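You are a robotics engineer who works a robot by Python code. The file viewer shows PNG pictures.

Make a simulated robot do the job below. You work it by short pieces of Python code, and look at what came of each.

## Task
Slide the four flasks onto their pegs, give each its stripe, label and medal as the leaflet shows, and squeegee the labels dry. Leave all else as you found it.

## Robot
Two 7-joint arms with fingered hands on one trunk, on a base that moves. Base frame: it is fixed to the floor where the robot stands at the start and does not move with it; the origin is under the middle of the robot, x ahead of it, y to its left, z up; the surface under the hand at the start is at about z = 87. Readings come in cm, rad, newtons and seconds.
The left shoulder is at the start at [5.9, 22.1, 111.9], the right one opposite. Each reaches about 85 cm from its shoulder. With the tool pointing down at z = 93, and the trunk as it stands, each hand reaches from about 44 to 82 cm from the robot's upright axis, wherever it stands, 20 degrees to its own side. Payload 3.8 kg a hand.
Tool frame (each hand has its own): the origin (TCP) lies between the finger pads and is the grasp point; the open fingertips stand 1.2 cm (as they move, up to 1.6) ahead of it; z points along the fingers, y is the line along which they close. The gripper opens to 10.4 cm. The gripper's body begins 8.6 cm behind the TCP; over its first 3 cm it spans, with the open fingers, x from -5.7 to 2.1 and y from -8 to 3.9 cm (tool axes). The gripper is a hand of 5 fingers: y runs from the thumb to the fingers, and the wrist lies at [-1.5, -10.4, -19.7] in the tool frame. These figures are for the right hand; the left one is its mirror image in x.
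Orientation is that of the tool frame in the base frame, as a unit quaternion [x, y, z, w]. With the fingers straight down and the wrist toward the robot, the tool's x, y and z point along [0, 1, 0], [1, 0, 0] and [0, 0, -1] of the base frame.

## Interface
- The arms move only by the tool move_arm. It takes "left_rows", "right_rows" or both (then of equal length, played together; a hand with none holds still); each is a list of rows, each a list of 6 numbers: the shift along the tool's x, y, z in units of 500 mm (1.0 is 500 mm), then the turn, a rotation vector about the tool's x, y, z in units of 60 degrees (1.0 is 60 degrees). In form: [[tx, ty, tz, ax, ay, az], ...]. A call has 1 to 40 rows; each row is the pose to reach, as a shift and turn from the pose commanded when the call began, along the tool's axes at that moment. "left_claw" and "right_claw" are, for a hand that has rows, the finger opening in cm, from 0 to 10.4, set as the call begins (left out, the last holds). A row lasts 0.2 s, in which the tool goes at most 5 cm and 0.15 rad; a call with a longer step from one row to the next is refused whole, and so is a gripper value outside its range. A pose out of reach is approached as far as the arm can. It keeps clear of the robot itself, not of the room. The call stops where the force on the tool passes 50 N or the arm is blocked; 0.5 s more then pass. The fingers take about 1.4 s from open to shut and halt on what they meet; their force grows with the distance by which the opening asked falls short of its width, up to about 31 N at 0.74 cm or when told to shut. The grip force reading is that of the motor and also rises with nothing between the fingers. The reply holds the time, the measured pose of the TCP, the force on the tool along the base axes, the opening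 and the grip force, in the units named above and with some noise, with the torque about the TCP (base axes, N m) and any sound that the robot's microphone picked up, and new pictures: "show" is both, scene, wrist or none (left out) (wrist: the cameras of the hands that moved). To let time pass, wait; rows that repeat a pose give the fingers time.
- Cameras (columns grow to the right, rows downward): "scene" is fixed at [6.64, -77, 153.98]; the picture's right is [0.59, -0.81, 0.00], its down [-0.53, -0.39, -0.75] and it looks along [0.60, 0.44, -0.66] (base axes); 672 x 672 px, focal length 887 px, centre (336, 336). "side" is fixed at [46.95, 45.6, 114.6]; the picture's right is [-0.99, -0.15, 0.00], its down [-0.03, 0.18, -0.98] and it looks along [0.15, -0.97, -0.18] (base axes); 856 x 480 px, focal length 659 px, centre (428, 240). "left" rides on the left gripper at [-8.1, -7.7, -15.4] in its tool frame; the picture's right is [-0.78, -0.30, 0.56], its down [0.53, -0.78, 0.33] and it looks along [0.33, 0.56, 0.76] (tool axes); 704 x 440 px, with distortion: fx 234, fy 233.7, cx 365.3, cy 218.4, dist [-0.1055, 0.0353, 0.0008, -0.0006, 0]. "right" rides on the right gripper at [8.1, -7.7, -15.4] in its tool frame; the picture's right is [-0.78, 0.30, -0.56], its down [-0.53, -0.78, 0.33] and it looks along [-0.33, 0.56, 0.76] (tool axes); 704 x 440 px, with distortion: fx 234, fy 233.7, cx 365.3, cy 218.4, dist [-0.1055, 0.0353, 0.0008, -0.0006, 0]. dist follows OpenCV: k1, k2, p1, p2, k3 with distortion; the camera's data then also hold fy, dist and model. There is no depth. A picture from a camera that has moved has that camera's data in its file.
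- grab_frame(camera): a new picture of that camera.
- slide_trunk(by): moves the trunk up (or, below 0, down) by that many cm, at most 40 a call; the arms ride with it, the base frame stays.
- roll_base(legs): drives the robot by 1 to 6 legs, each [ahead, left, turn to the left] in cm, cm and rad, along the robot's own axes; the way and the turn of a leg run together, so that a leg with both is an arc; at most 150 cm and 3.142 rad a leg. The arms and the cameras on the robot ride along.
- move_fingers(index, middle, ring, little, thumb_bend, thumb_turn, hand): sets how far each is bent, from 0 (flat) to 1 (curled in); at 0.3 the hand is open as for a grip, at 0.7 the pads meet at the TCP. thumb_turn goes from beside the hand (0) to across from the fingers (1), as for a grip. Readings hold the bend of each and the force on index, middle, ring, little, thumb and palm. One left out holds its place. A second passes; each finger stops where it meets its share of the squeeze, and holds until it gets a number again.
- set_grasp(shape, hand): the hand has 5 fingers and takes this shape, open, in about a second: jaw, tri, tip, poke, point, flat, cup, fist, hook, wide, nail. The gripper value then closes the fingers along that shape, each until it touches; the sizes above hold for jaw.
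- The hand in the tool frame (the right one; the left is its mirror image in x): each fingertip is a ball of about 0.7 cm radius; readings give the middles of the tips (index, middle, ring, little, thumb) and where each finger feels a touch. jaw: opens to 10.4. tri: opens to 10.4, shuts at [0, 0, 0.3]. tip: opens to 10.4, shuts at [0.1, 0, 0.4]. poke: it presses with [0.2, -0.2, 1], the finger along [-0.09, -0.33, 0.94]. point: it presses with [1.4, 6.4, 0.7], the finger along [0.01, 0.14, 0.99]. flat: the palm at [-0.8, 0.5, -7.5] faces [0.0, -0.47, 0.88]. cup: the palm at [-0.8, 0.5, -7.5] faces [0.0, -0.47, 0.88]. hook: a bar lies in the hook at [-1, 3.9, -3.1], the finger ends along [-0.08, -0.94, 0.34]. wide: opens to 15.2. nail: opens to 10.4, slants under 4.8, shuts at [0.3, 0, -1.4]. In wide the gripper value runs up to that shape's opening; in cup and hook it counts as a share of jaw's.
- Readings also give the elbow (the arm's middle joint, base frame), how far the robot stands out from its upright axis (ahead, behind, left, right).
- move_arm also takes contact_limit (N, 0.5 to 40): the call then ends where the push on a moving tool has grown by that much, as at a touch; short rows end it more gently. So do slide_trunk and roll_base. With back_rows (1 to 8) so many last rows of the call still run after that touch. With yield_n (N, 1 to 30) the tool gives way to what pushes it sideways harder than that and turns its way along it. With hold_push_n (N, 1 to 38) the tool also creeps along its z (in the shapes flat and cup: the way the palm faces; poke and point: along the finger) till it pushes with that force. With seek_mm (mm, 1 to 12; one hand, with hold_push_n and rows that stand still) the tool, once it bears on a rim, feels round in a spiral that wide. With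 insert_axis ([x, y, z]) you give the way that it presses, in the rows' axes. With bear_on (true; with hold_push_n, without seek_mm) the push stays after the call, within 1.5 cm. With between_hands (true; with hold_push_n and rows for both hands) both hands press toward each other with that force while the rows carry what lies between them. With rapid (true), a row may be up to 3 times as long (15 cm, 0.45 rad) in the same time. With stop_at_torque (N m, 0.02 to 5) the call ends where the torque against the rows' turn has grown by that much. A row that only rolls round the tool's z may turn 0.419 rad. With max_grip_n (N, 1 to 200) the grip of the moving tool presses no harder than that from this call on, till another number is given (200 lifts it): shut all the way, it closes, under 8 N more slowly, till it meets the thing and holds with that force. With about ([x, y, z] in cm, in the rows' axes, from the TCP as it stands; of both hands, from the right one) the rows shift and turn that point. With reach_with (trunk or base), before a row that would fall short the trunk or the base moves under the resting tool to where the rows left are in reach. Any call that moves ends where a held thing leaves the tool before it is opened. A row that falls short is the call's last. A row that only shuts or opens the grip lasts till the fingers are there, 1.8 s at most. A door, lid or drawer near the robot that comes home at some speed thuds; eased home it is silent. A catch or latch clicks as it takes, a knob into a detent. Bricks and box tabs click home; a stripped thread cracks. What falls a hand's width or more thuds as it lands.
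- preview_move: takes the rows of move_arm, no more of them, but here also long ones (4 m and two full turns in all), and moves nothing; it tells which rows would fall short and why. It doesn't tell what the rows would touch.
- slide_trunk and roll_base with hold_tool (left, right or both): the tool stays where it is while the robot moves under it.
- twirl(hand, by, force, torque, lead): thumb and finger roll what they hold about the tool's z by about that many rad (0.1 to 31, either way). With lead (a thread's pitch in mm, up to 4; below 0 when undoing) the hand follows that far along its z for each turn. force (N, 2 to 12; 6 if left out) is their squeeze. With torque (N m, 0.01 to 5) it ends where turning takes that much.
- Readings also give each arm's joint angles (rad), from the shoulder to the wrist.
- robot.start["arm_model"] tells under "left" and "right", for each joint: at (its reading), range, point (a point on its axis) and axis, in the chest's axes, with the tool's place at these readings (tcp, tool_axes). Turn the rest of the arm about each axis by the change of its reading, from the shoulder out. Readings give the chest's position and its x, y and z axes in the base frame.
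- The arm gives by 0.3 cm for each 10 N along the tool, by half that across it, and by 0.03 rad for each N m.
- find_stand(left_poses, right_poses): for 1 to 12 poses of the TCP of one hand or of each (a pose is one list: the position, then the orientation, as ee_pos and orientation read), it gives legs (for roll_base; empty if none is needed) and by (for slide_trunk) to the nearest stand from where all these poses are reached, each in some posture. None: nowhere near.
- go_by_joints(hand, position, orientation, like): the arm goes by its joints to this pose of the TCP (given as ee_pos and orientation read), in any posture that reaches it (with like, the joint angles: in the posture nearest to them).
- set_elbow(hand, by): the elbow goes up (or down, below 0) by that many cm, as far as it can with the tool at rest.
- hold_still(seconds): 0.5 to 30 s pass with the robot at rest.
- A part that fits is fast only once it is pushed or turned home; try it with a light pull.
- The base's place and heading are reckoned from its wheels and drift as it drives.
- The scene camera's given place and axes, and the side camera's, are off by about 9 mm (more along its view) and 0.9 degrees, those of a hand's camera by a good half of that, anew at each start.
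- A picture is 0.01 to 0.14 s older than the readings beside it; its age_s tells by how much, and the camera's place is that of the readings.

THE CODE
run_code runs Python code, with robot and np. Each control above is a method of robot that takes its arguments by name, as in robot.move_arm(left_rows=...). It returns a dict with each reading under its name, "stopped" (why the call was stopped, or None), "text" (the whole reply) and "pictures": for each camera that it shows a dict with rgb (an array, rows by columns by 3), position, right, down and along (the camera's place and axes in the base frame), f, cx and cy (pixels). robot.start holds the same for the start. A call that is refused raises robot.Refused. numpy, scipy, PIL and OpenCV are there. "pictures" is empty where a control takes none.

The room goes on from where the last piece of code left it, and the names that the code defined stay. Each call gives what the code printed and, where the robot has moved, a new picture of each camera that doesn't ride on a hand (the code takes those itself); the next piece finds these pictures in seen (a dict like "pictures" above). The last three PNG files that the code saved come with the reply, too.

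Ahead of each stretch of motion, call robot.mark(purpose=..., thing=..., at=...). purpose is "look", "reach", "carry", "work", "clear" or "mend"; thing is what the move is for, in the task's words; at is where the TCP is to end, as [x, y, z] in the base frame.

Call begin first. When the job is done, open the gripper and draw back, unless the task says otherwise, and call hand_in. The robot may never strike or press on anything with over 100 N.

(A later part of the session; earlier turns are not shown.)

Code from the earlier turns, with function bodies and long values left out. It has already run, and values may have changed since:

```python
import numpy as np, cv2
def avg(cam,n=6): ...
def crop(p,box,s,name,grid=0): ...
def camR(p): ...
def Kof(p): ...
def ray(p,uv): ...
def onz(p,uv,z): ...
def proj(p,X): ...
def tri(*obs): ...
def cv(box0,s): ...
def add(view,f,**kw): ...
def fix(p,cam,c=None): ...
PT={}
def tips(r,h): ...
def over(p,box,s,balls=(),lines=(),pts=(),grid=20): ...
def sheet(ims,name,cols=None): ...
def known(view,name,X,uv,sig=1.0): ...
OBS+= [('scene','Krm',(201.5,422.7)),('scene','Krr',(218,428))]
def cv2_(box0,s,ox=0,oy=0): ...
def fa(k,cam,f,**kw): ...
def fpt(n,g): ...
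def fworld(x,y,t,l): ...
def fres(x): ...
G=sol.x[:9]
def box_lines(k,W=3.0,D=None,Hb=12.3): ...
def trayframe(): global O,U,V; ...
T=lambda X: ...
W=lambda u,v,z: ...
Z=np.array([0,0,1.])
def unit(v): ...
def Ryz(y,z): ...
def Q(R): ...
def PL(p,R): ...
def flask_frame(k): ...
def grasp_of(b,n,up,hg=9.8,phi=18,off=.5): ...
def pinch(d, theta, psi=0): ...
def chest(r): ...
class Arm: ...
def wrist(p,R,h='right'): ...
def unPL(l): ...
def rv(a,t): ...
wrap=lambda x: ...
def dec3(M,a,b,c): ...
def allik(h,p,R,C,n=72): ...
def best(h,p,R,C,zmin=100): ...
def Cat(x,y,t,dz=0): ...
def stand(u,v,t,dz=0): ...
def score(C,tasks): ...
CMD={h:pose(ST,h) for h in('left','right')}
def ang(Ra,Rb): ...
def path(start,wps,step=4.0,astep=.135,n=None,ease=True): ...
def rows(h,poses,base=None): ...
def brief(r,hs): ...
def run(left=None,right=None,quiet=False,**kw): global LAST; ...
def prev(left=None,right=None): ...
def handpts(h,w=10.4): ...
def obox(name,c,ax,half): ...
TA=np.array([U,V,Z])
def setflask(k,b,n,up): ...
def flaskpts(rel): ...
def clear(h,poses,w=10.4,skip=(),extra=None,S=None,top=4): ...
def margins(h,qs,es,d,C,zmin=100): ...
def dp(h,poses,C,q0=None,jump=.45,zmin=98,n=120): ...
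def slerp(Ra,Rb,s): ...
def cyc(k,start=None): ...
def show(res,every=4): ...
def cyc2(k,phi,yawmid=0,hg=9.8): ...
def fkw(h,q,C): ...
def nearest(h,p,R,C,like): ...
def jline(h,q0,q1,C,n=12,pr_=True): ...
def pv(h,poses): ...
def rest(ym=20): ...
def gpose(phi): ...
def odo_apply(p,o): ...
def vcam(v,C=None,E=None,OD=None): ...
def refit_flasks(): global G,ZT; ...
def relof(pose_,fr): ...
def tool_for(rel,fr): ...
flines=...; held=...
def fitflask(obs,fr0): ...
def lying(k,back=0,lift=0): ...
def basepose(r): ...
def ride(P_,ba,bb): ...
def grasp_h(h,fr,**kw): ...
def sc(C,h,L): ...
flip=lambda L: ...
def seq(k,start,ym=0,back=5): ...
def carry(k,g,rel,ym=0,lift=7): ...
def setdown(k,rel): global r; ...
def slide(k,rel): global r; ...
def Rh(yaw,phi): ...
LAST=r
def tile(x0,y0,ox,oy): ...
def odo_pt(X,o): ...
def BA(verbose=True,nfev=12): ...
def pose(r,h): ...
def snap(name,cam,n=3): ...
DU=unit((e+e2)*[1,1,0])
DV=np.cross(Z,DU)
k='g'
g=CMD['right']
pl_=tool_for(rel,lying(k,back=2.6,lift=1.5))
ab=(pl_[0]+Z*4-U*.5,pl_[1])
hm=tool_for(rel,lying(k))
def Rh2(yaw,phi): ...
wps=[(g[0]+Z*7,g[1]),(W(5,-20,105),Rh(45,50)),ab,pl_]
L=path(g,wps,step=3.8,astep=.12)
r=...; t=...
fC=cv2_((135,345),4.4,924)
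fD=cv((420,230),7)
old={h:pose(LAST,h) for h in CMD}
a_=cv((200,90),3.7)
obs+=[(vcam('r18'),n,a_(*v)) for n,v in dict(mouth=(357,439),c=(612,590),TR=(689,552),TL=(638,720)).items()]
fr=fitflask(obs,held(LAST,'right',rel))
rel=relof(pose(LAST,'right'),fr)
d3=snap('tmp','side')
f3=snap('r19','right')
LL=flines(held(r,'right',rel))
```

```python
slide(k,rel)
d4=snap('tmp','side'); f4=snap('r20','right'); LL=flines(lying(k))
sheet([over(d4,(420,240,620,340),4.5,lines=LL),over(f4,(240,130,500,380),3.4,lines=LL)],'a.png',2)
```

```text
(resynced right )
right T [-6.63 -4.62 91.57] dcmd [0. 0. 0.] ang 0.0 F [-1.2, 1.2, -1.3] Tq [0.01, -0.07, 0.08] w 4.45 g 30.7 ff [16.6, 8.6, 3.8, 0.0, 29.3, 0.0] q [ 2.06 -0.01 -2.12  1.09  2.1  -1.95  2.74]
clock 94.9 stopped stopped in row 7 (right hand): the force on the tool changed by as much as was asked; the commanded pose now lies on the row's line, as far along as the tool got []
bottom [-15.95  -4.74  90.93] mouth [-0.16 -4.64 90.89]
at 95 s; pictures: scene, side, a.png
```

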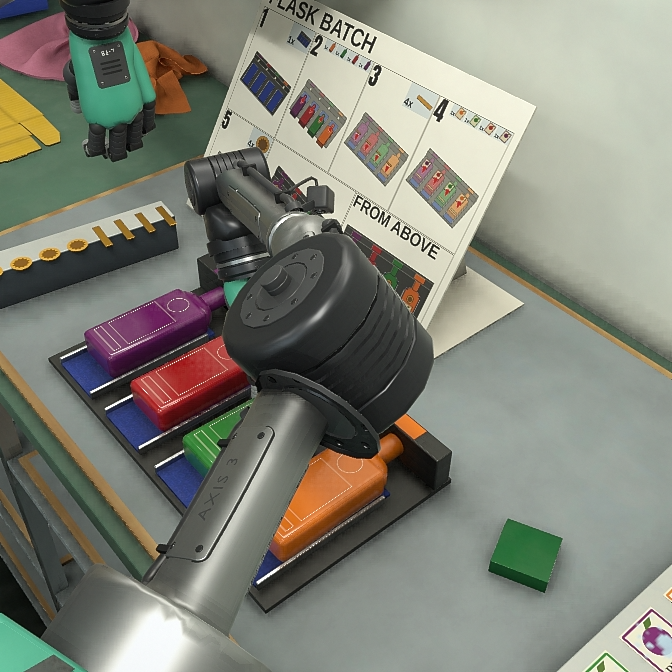

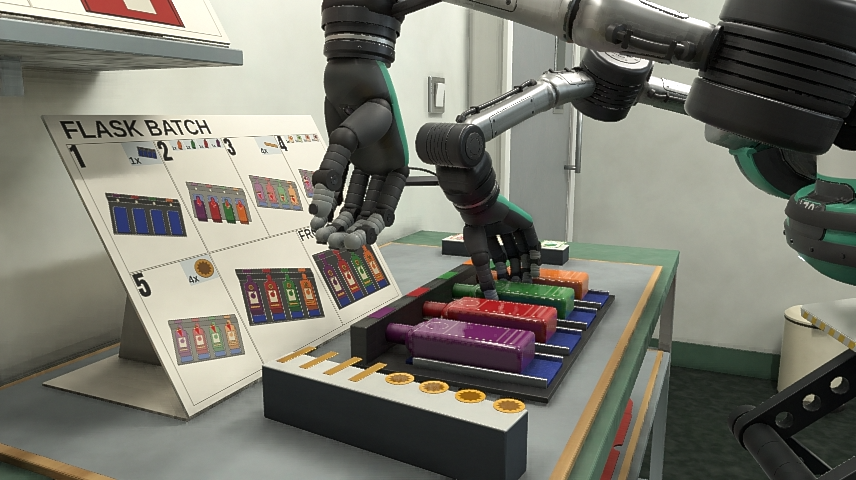

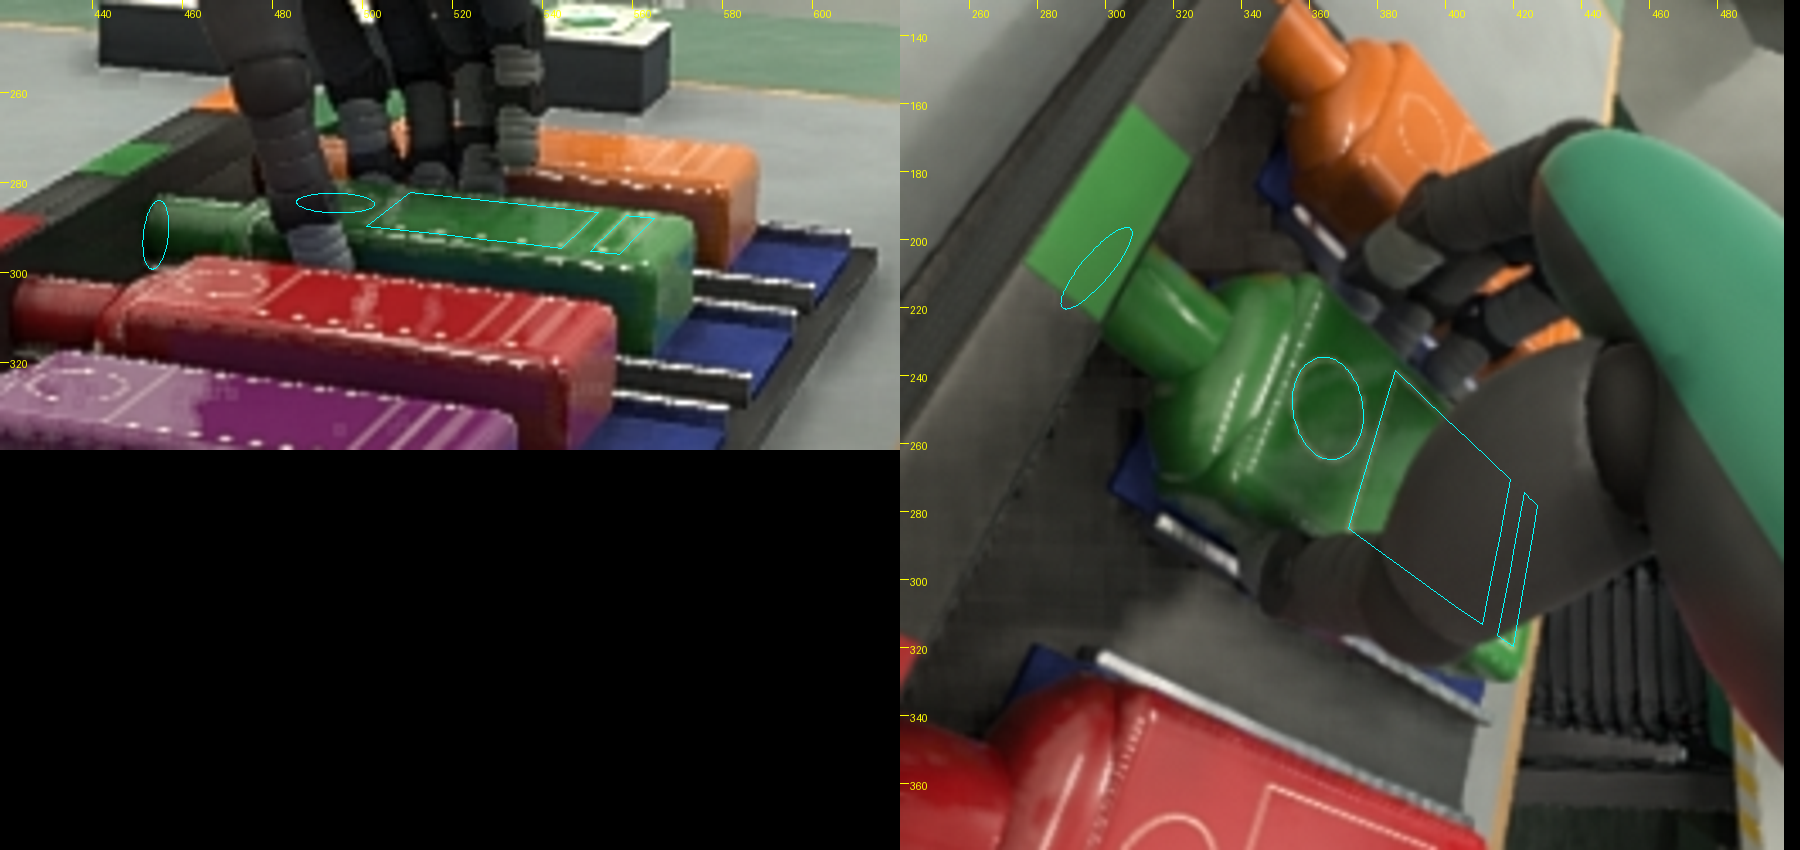

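```python
p,R=CMD['right']; setflask('g',*lying('g'))
up=(p+Z*6-U*.3,R); rw=(W(7,-44,103),pinch(V,45))
pr=path(CMD['right'],[up,rw]); clear('right',pr[1:],7.4); t=pv('right',pr+[(W(-.7,-45.5,91),pinch(V,40)),(W(17,-45.5,91),pinch(V,40))]); print(t)
t=pv('right',pr)
if 'every row' in t:
    robot.mark(purpose='clear',thing='green flask',at=rw[0].tolist())
    r=run(right=[CMD['right']],right_claw=7.2,quiet=True)
    r=run(right=pr); print(r['right_elbow'])
    robot.mark(purpose='reach',thing='first stripe',at=PT['s4t'].tolist())
    r=robot.set_grasp(shape='tip',hand='left'); LAST=r; print(r['left_fingertips'],r['left_bend'],r['left_grip_width'])
    f21=snap('r21','right',5); l21=snap('l21','left'); s21=snap('sc21','scene',8); d21=snap('sd21','side',8)
    over(f21,(0,0,704,440),2).save('a.png'); over(l21,(0,0,704,440),2,pts=list(PT.values())).save('b.png')
```

```text
clear right 13 rows [(4.36, 'fg', 0, (0.6, 4.4, 0.3)), (4.68, 'fo', 0, (0.6, 4.4, 0.3)), (4.68, 'fr', 0, (0.0, -4.4, 0.2)), (6.06, 'ng', 0, (0.6, 4.4, 0.3))]
every row is in reach
right T [  6.8  -44.13 102.92] dcmd [-0.22 -0.07 -0.08] ang 0.15 F [0.3, 0.5, -0.2] Tq [0.02, -0.01, 0.02] w 7.28 g 0.1 ff [0.0, 0.1, 0.1, 0.1, 0.0, 0.1] q [ 2.51  1.33 -2.13  1.39  1.83 -1.73  1.95]
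clock 99.9 stopped None []
[19.07, -87.13, 117.0]
[[0.0, 5.92, 0.11], [0.88, -0.34, -4.46], [2.35, -0.89, -5.21], [3.53, -1.0, -5.61], [0.06, -5.83, 0.12]] [0.3, 0.92, 0.93, 0.93, 0.33, 0.97] 9.92
at 101 s; pictures: scene, side, a.png, b.png
```

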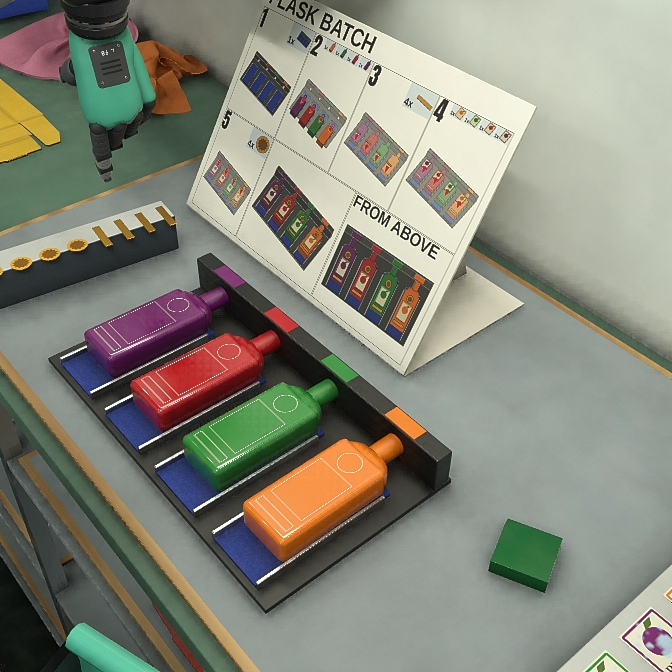

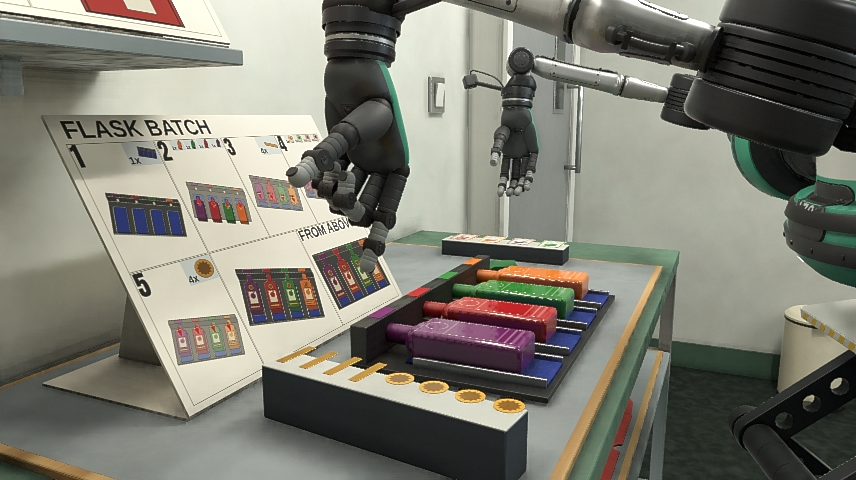

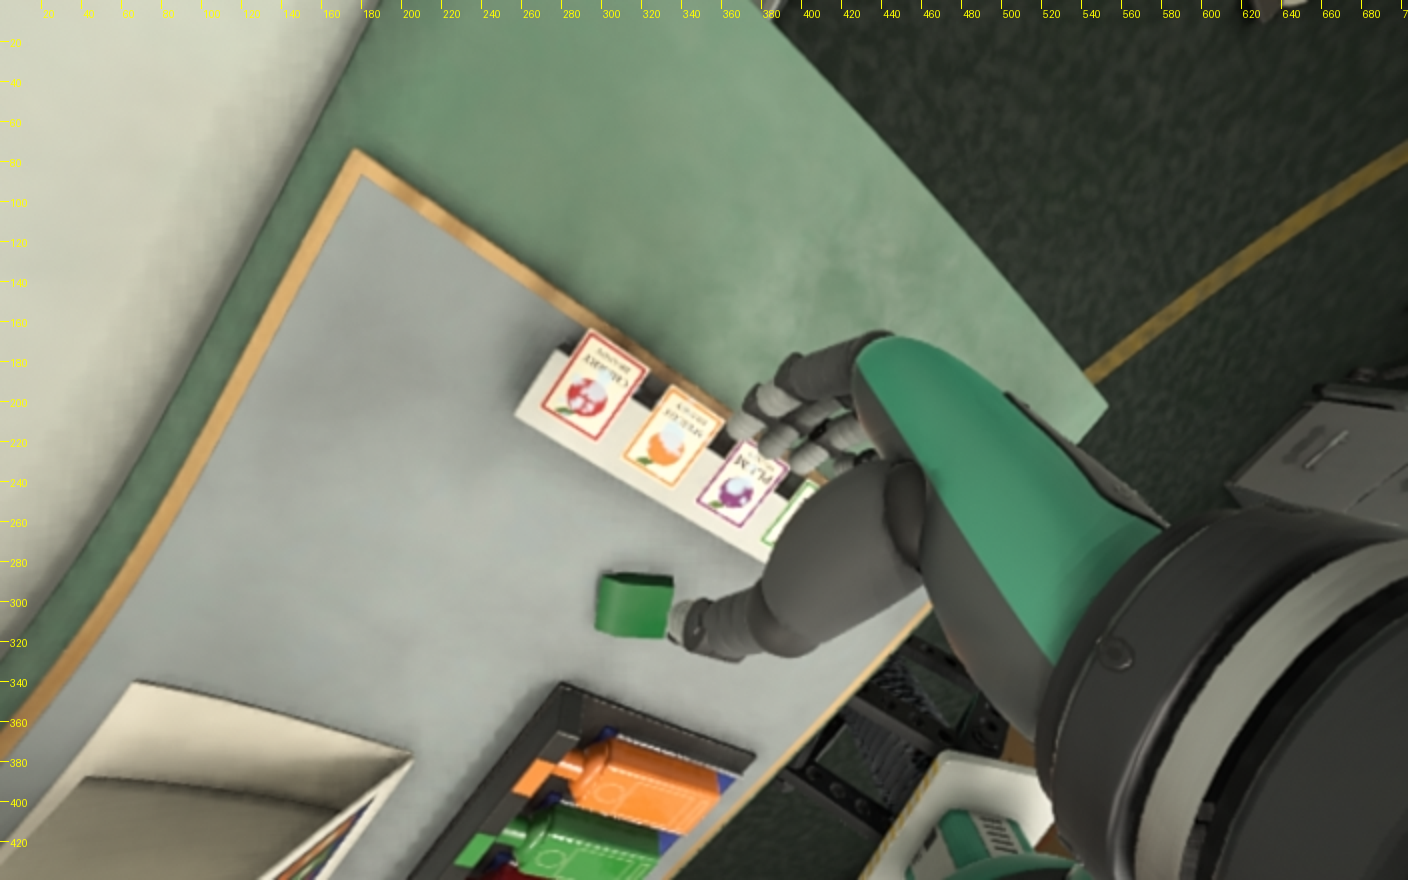

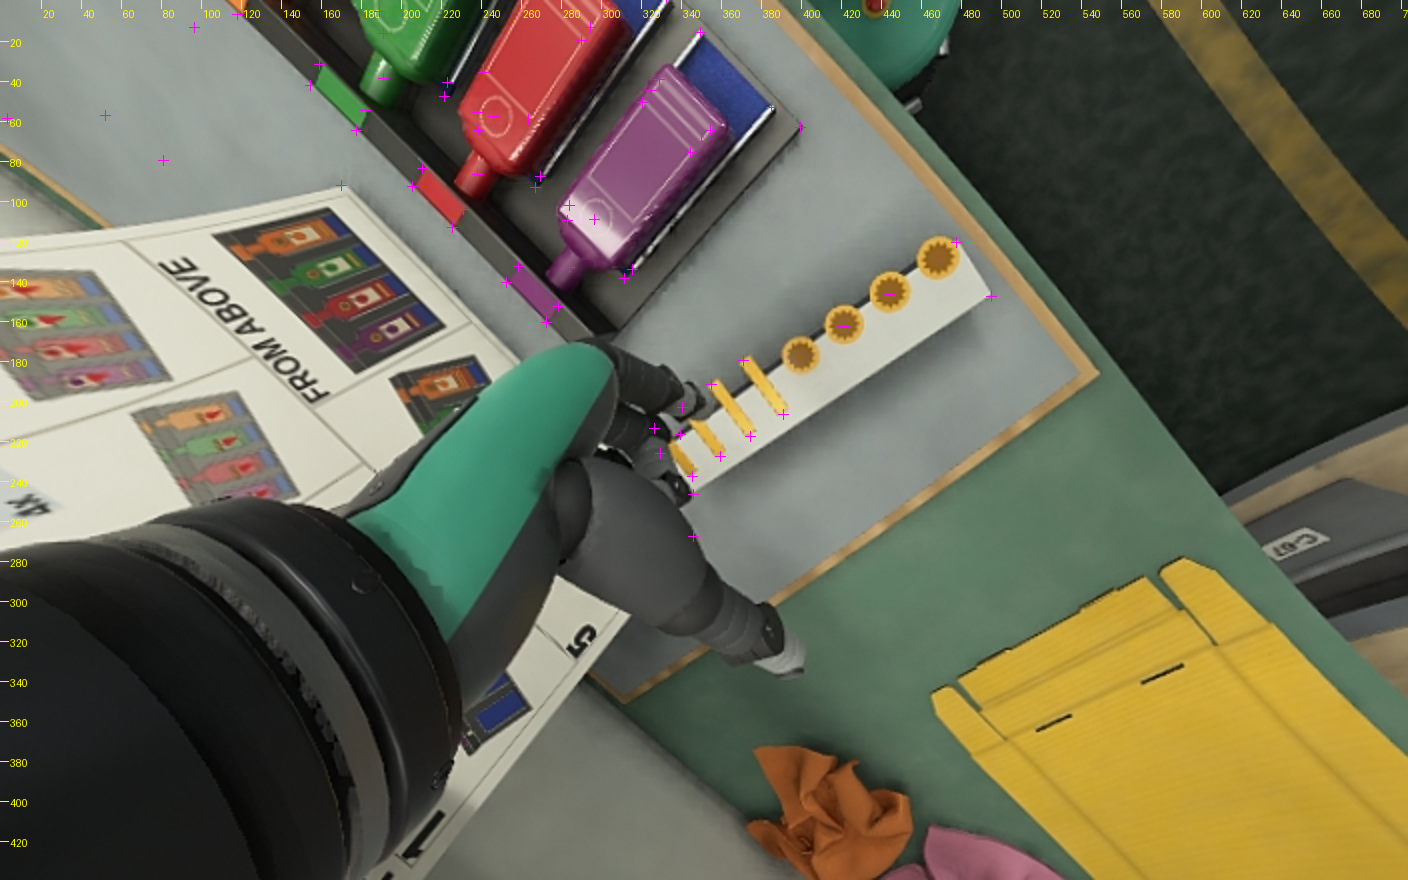

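```python
DE=PT['dNR']*[1,1,0]; DE2=PT['dFR']*[1,1,0]
def dd(X): return (X-(DE+DE2)/2)@DV
print('edge',dd(DE),dd(DE2),'stripes',[round(dd(PT[f's{i}t']),2) for i in(1,2,3,4)],[round(dd(PT[f's{i}i']),2) for i in(1,2,3,4)],'medals',[round(dd(PT[f'm{i}']),2) for i in(1,2,3,4)],PT['dFL'][2],PT['dNR'][2],PT['dNL'][2],PT['dFR'][2])
PC={'left':np.array([-.1,0,.4]),'right':np.array([.1,0,.4])}
def at(h,X,R): return X-R@PC[h],R
def tippts(h,w):
    a=w/2+.7; k=w/10.4; S=[(0,a,.4,.7),(.2,2.+4*k,-1.6-1.2*k,.85),(.5,3.3+1.9*k,-4.6-.6*k,.95),(.6,3.2+.9*k,-7,1.),(.6,2.6,-9,1.4)]
    for x,zt in((-1.1,-4.5),(-2.6,-5.2),(-4,-5.6)): S+=[(x,-.5,zt,.7),(x,1,zt+1,.85),(x,3,zt-.3,.95),(x,2.6,-9,1.4)]
    S+=[(0,-a,.3,.75),(0,-1.7-3.6*k,-1.8,1.1),(0,-2.8-1.6*k,-5.4,1.3),(0,-3.5,-8.7,1.8),(-1.5,-5.8,-14.5,4.2),(-1.5,-10.4,-19.7,5.),(8.1,-7.7,-15.4,2.5)]
    S=np.array(S)
    if h=='left': S[:,0]*=-1
    return S
obox('disp',np.r_[np.mean([PT[n] for n in('dFL','dFR','dNL','dNR')],0)[:2],90.42],[DU,DV,Z],(11.7,1.9,2.45))
def stripe_pick(i,th=40,ins=1.0):
    c=(PT[f's{i}t']+PT[f's{i}i'])/2; X=c-DV*(2.19-ins); X[2]=92.95
    return at('left',X,pinch(DV,th))
gp=stripe_pick(4); pre=(gp[0]-DV*1.6+Z*.15,gp[1]); hi=(gp[0]-DV*3+Z*4,gp[1])
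pl=path(CMD['left'],[hi,pre],step=3.5); clear('left',pl+[gp],S=tippts('left',2.4),top=5); print(pv('left',pl+[gp]))
r=run(left=pl,left_claw=2.4); print(r['left_fingertips'])
l22=snap('l22','left',5); d22=snap('sd22','side',5); s22=snap('sc22','scene',5); B=[(t,.7) for t in tips(r,'left')[[0,4]]]
SP=[PT[f's{i}{e}'] for i in(1,2,3,4) for e in 'it']+[PT[f'm{i}'] for i in(1,2,3,4)]
sheet([over(l22,(300,180,460,330),5.5,balls=B,pts=SP,grid=10),over(d22,(320,310,430,410),8,balls=B,pts=SP,grid=10)],'a.png'); over(s22,(60,190,180,290),8,balls=B,pts=SP,grid=10).save('b.png')
```

```text
edge 0.03898983963483893 -0.03898983963483982 stripes [-1.77, -1.8, -1.8, -1.81] [2.6, 2.61, 2.63, 2.64] medals [0.2, 0.22, 0.22, 0.21] 92.85651039144267 92.85103585019941 92.8846541823071 92.87965427662387
clear left 8 rows [(0.85, 'disp', 7, (-0.0, -1.9, 0.3)), (2.77, 'fp', 6, (-0.6, 3.4, -7.0)), (2.79, 'table', 7, (-0.0, 1.9, 0.4)), (3.09, 'wall', 6, (4.0, 3.0, -5.9)), (3.15, 'tray', 6, (-0.5, 3.7, -4.7))]
every row is in reach
left T [-6.49 27.08 93.23] dcmd [ 0.21  0.18 -0.13] ang 0.18 F [0.7, -0.2, 0.5] Tq [-0.01, 0.01, 0.01] w 2.39 g 0.0 ff [0.0, 0.0, 0.0, 0.0, 0.0, 0.1] q [ 1.72  0.64 -1.48  1.38  1.32 -1.71 -1.3 ]
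clock 102.9 stopped None []
[[-0.08, 1.79, 0.32], [0.86, -0.42, -4.81], [2.46, -0.73, -5.55], [3.62, -0.95, -6.19], [-0.03, -1.95, 0.24]]
at 103 s; pictures: scene, side, a.png, b.png
```

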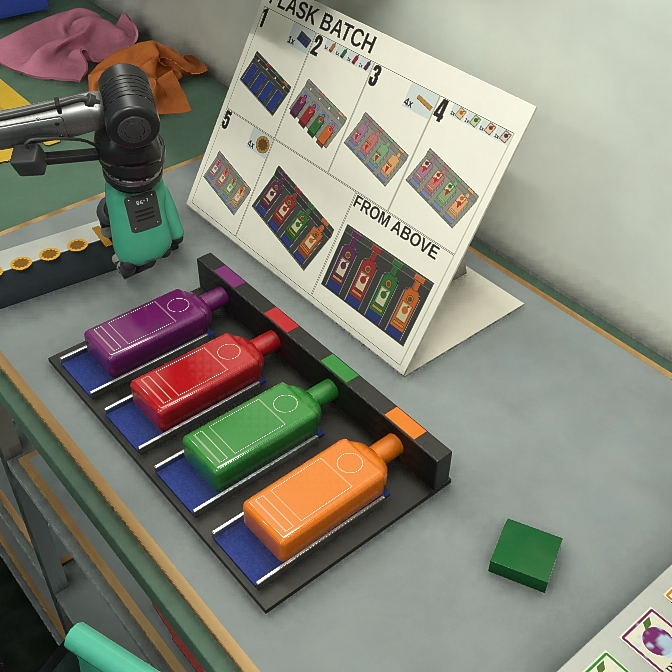

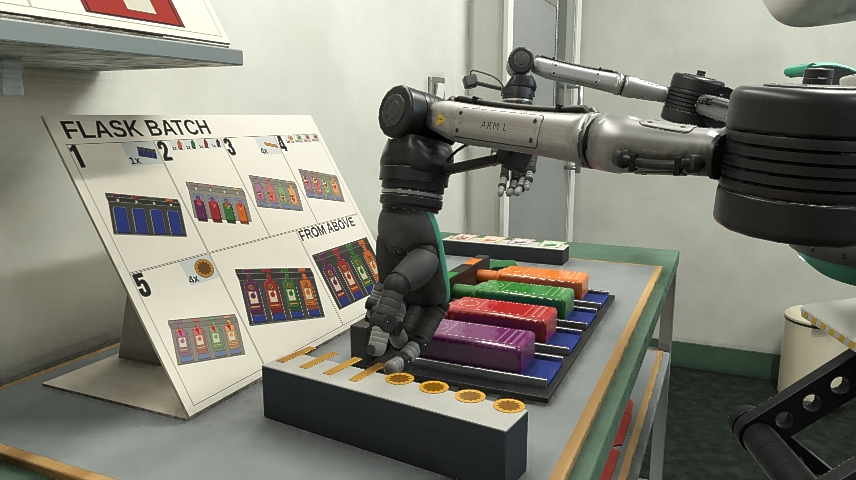

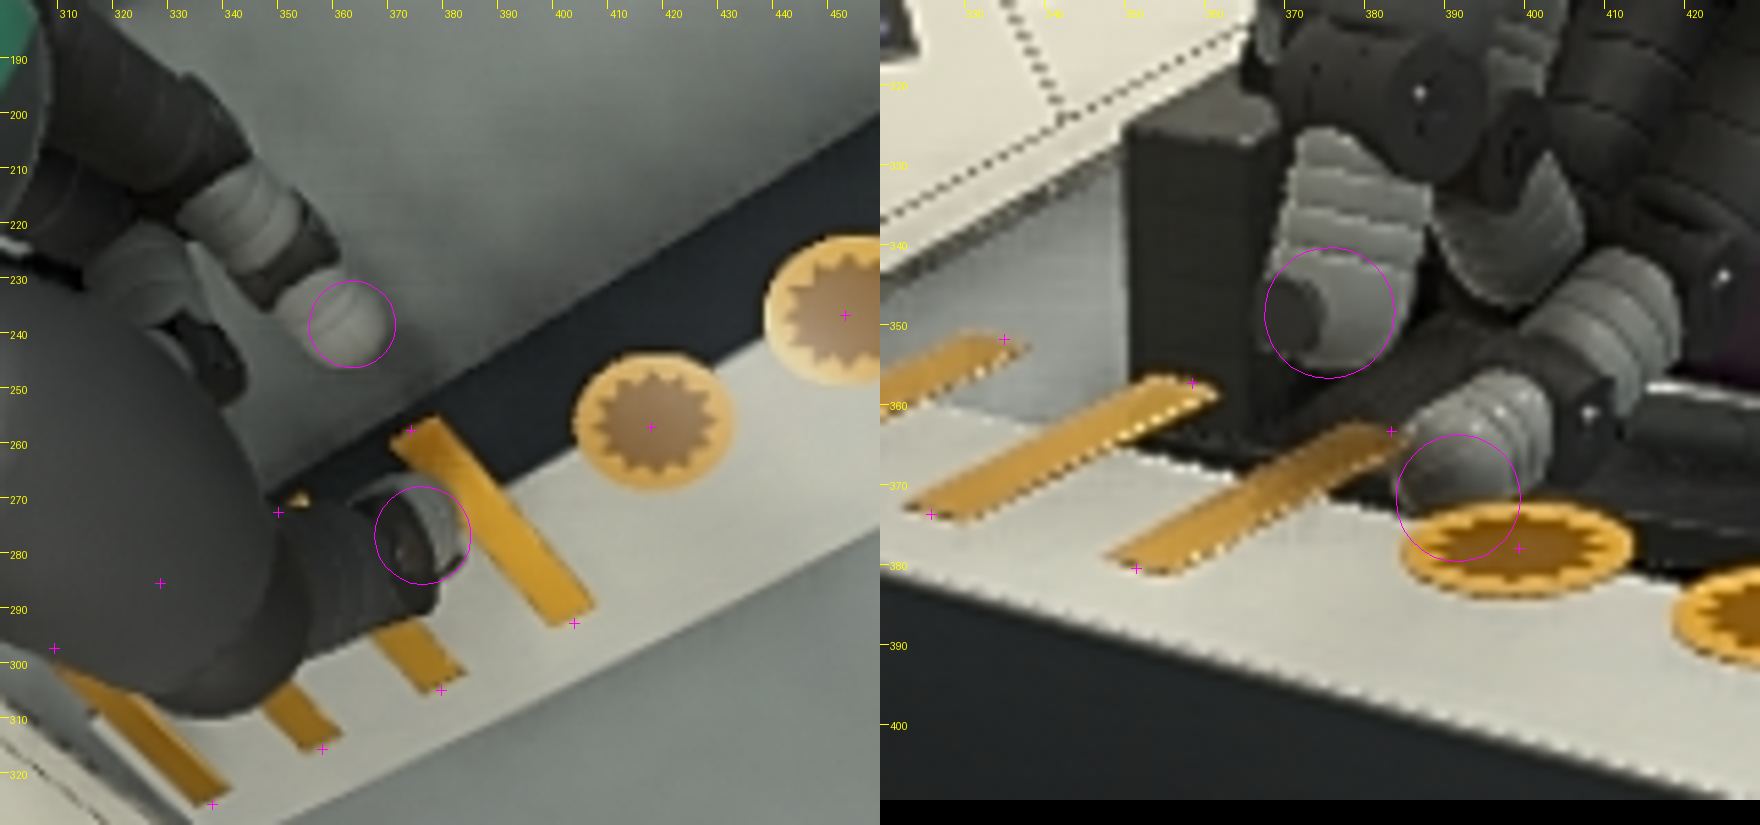

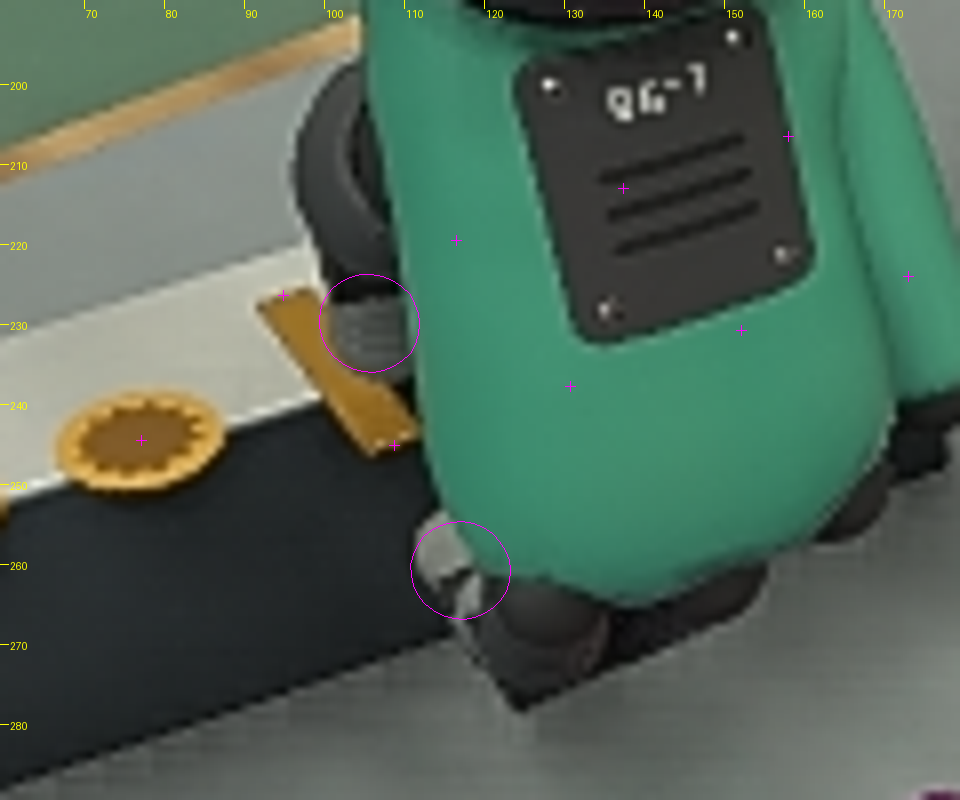

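```python
def resync(h,a=.7):
    p,R=pose(LAST,h); CMD[h]=(CMD[h][0]+a*(p-CMD[h][0]),slerp(CMD[h][1],R,a*.6))
resync('left'); gp=stripe_pick(4,ins=1.1)
r=run(left=path(CMD['left'],[gp],step=.8,ease=False))
l23=snap('l23','left',3); d23=snap('sd23','side',3); B0=[(t,.7) for t in tips(r,'left')[[0,4]]]
robot.mark(purpose='work',thing='first stripe, pinch and peel',at=gp[0].tolist())
r=run(left=[CMD['left']],left_claw=0,max_grip_n=6); print(r['left_fingertips'],r.get('left_touch'),[T(t) for t in tips(r,'left')[[0,4]]])
l24=snap('l24','left',3); d24=snap('sd24','side',3); B=[(t,.7) for t in tips(r,'left')[[0,4]]]
sheet([over(l23,(320,210,440,320),7,balls=B0,pts=SP,grid=10),over(d23,(320,310,430,410),7.7,balls=B0,pts=SP,grid=10),over(l24,(320,210,440,320),7,pts=SP,grid=10),over(d24,(320,310,430,410),7.7,pts=SP,grid=10)],'a.png',2)
```

```text
left T [-6.43 28.71 93.36] dcmd [0.04 0.17 0.15] ang 0.18 F [-0.1, -0.9, -0.1] Tq [-0.01, 0.0, 0.02] w 2.24 g 0.1 ff [0.0, 0.0, 0.0, 0.0, 0.0, 0.0] q [ 1.72  0.65 -1.47  1.36  1.31 -1.71 -1.34]
clock 104.0 stopped None []
left T [-6.42 28.7  93.37] dcmd [0.05 0.16 0.16] ang 0.18 F [-0.3, -0.1, 0.2] Tq [-0.02, 0.0, -0.04] w 0.01 g 5.9 ff [4.3, 0.0, 0.0, 0.1, 6.3, 0.0] q [ 1.72  0.65 -1.47  1.36  1.31 -1.71 -1.34]
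clock 105.3 stopped None []
[[-0.27, 0.3, 0.39], [0.86, -0.44, -4.9], [2.46, -0.76, -5.77], [3.57, -0.76, -6.38], [0.06, -0.76, 0.35]] [[-0.06, -0.2, 0.26], None, None, None, [-0.1, -0.35, 0.33]] [array([-6.68, 28.84, 92.89]), array([-6.27, 29.45, 93.73])]
at 105 s; pictures: scene, side, a.png
```

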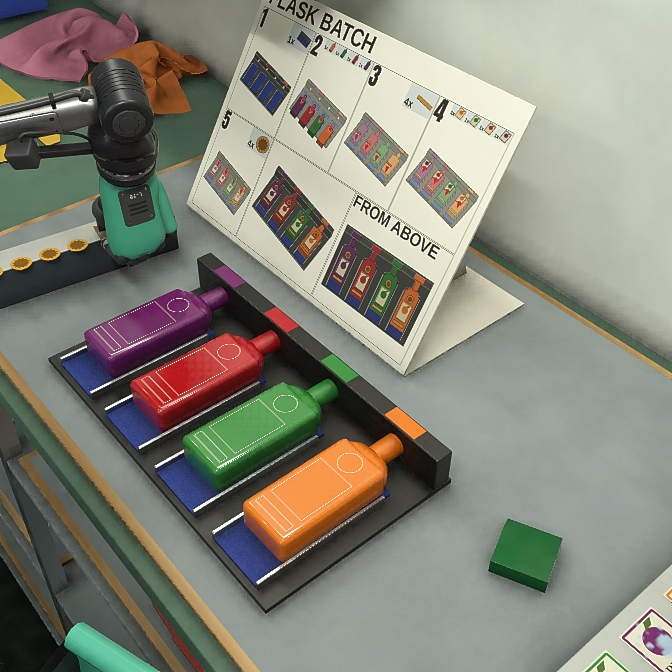

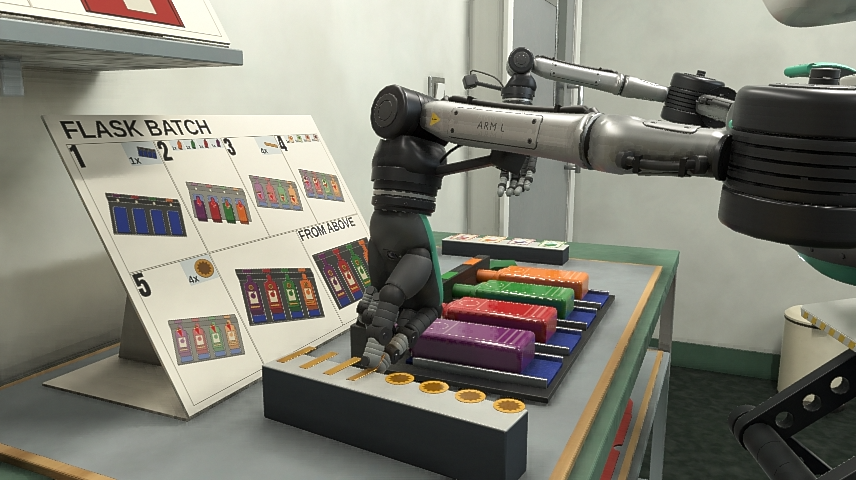

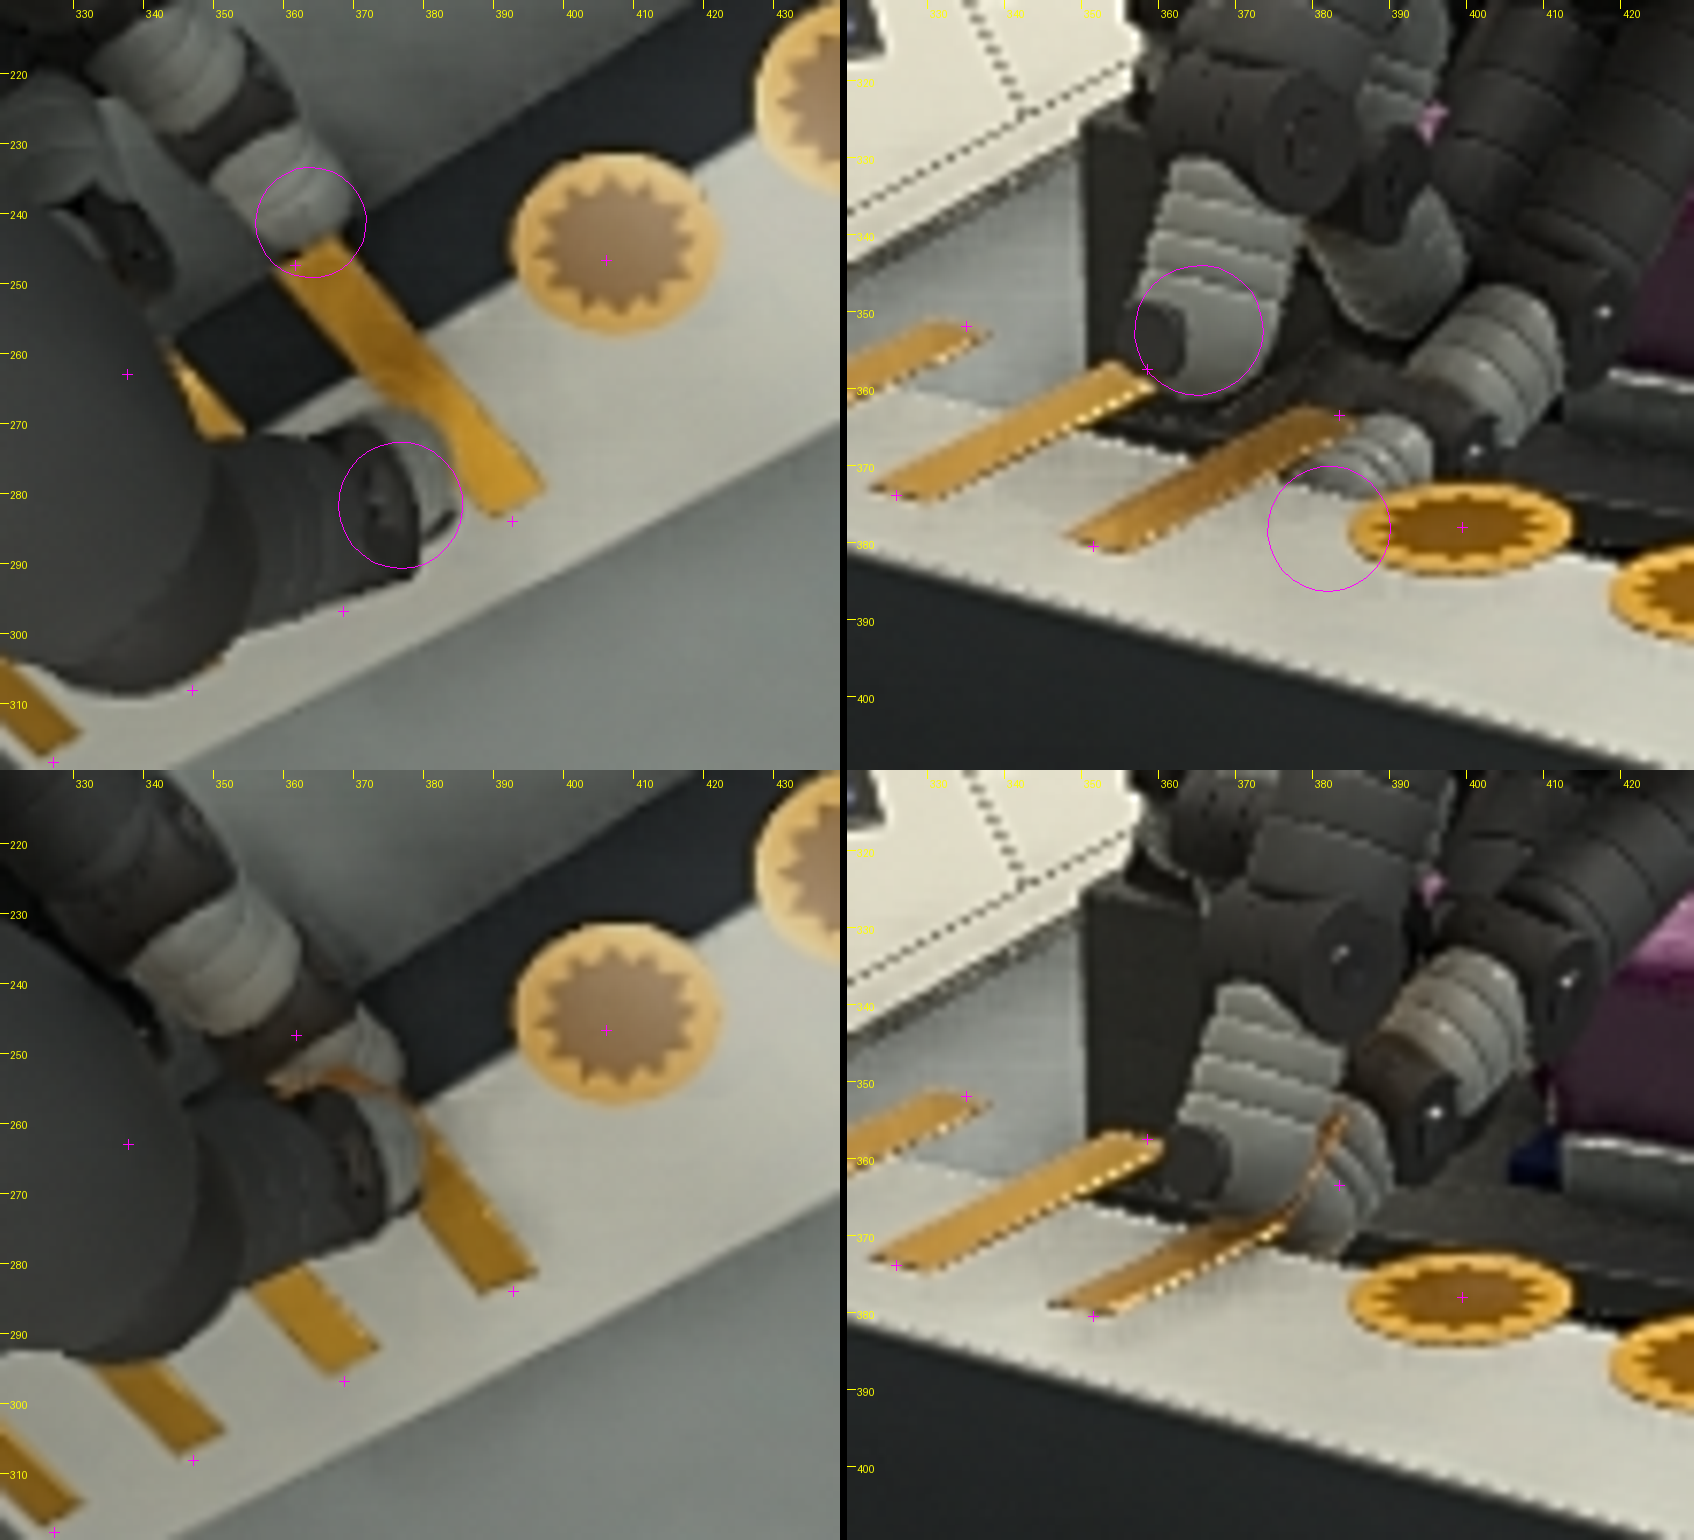

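```python
p,R=CMD['left']
r=run(left=path(CMD['left'],[(p+DV*.5+Z*1.3,R)],step=.45,ease=False))
l25=snap('l25','left',3); d25=snap('sd25','side',3)
r=run(left=path(CMD['left'],[(p+DV*1.1+Z*2.8,R),(p+DV*1.1+Z*4.5,R)],step=.6,ease=False)); print(r['left_fingertips'],r.get('left_touch'))
l26=snap('l26','left',3); d26=snap('sd26','side',3); s26=snap('sc26','scene',3)
sheet([over(l25,(320,210,440,320),7,grid=10),over(d25,(320,300,430,400),7.7,grid=10),over(l26,(320,210,440,320),7,grid=10),over(d26,(310,280,420,380),7.7,grid=10)],'a.png',2)
over(s26,(50,150,170,270),7,grid=10).save('b.png')
```

```text
left T [-6.54 29.03 94.61] dcmd [-0.17  0.05  0.1 ] ang 0.18 F [0.5, 0.0, 0.5] Tq [-0.02, 0.01, 0.01] w 0.01 g 6.4 ff [5.9, 0.0, 0.0, 0.0, 6.4, 0.0] q [ 1.74  0.65 -1.46  1.34  1.32 -1.72 -1.36]
clock 106.6 stopped None []
left T [-6.38 29.56 97.89] dcmd [-0.1  -0.04  0.18] ang 0.18 F [-0.2, 0.1, 0.8] Tq [0.01, 0.02, 0.02] w 0.01 g 5.6 ff [5.9, 0.1, 0.1, 0.1, 6.4, 0.0] q [ 1.78  0.64 -1.43  1.31  1.33 -1.78 -1.39]
clock 108.3 stopped None []
[[-0.27, 0.3, 0.39], [0.9, -0.29, -5.83], [2.58, -0.5, -6.48], [3.76, -0.48, -7.12], [0.06, -0.76, 0.35]] [[-0.08, -0.2, 0.28], None, None, None, [-0.09, -0.33, 0.34]]
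at 108 s; pictures: scene, side, a.png, b.png
```

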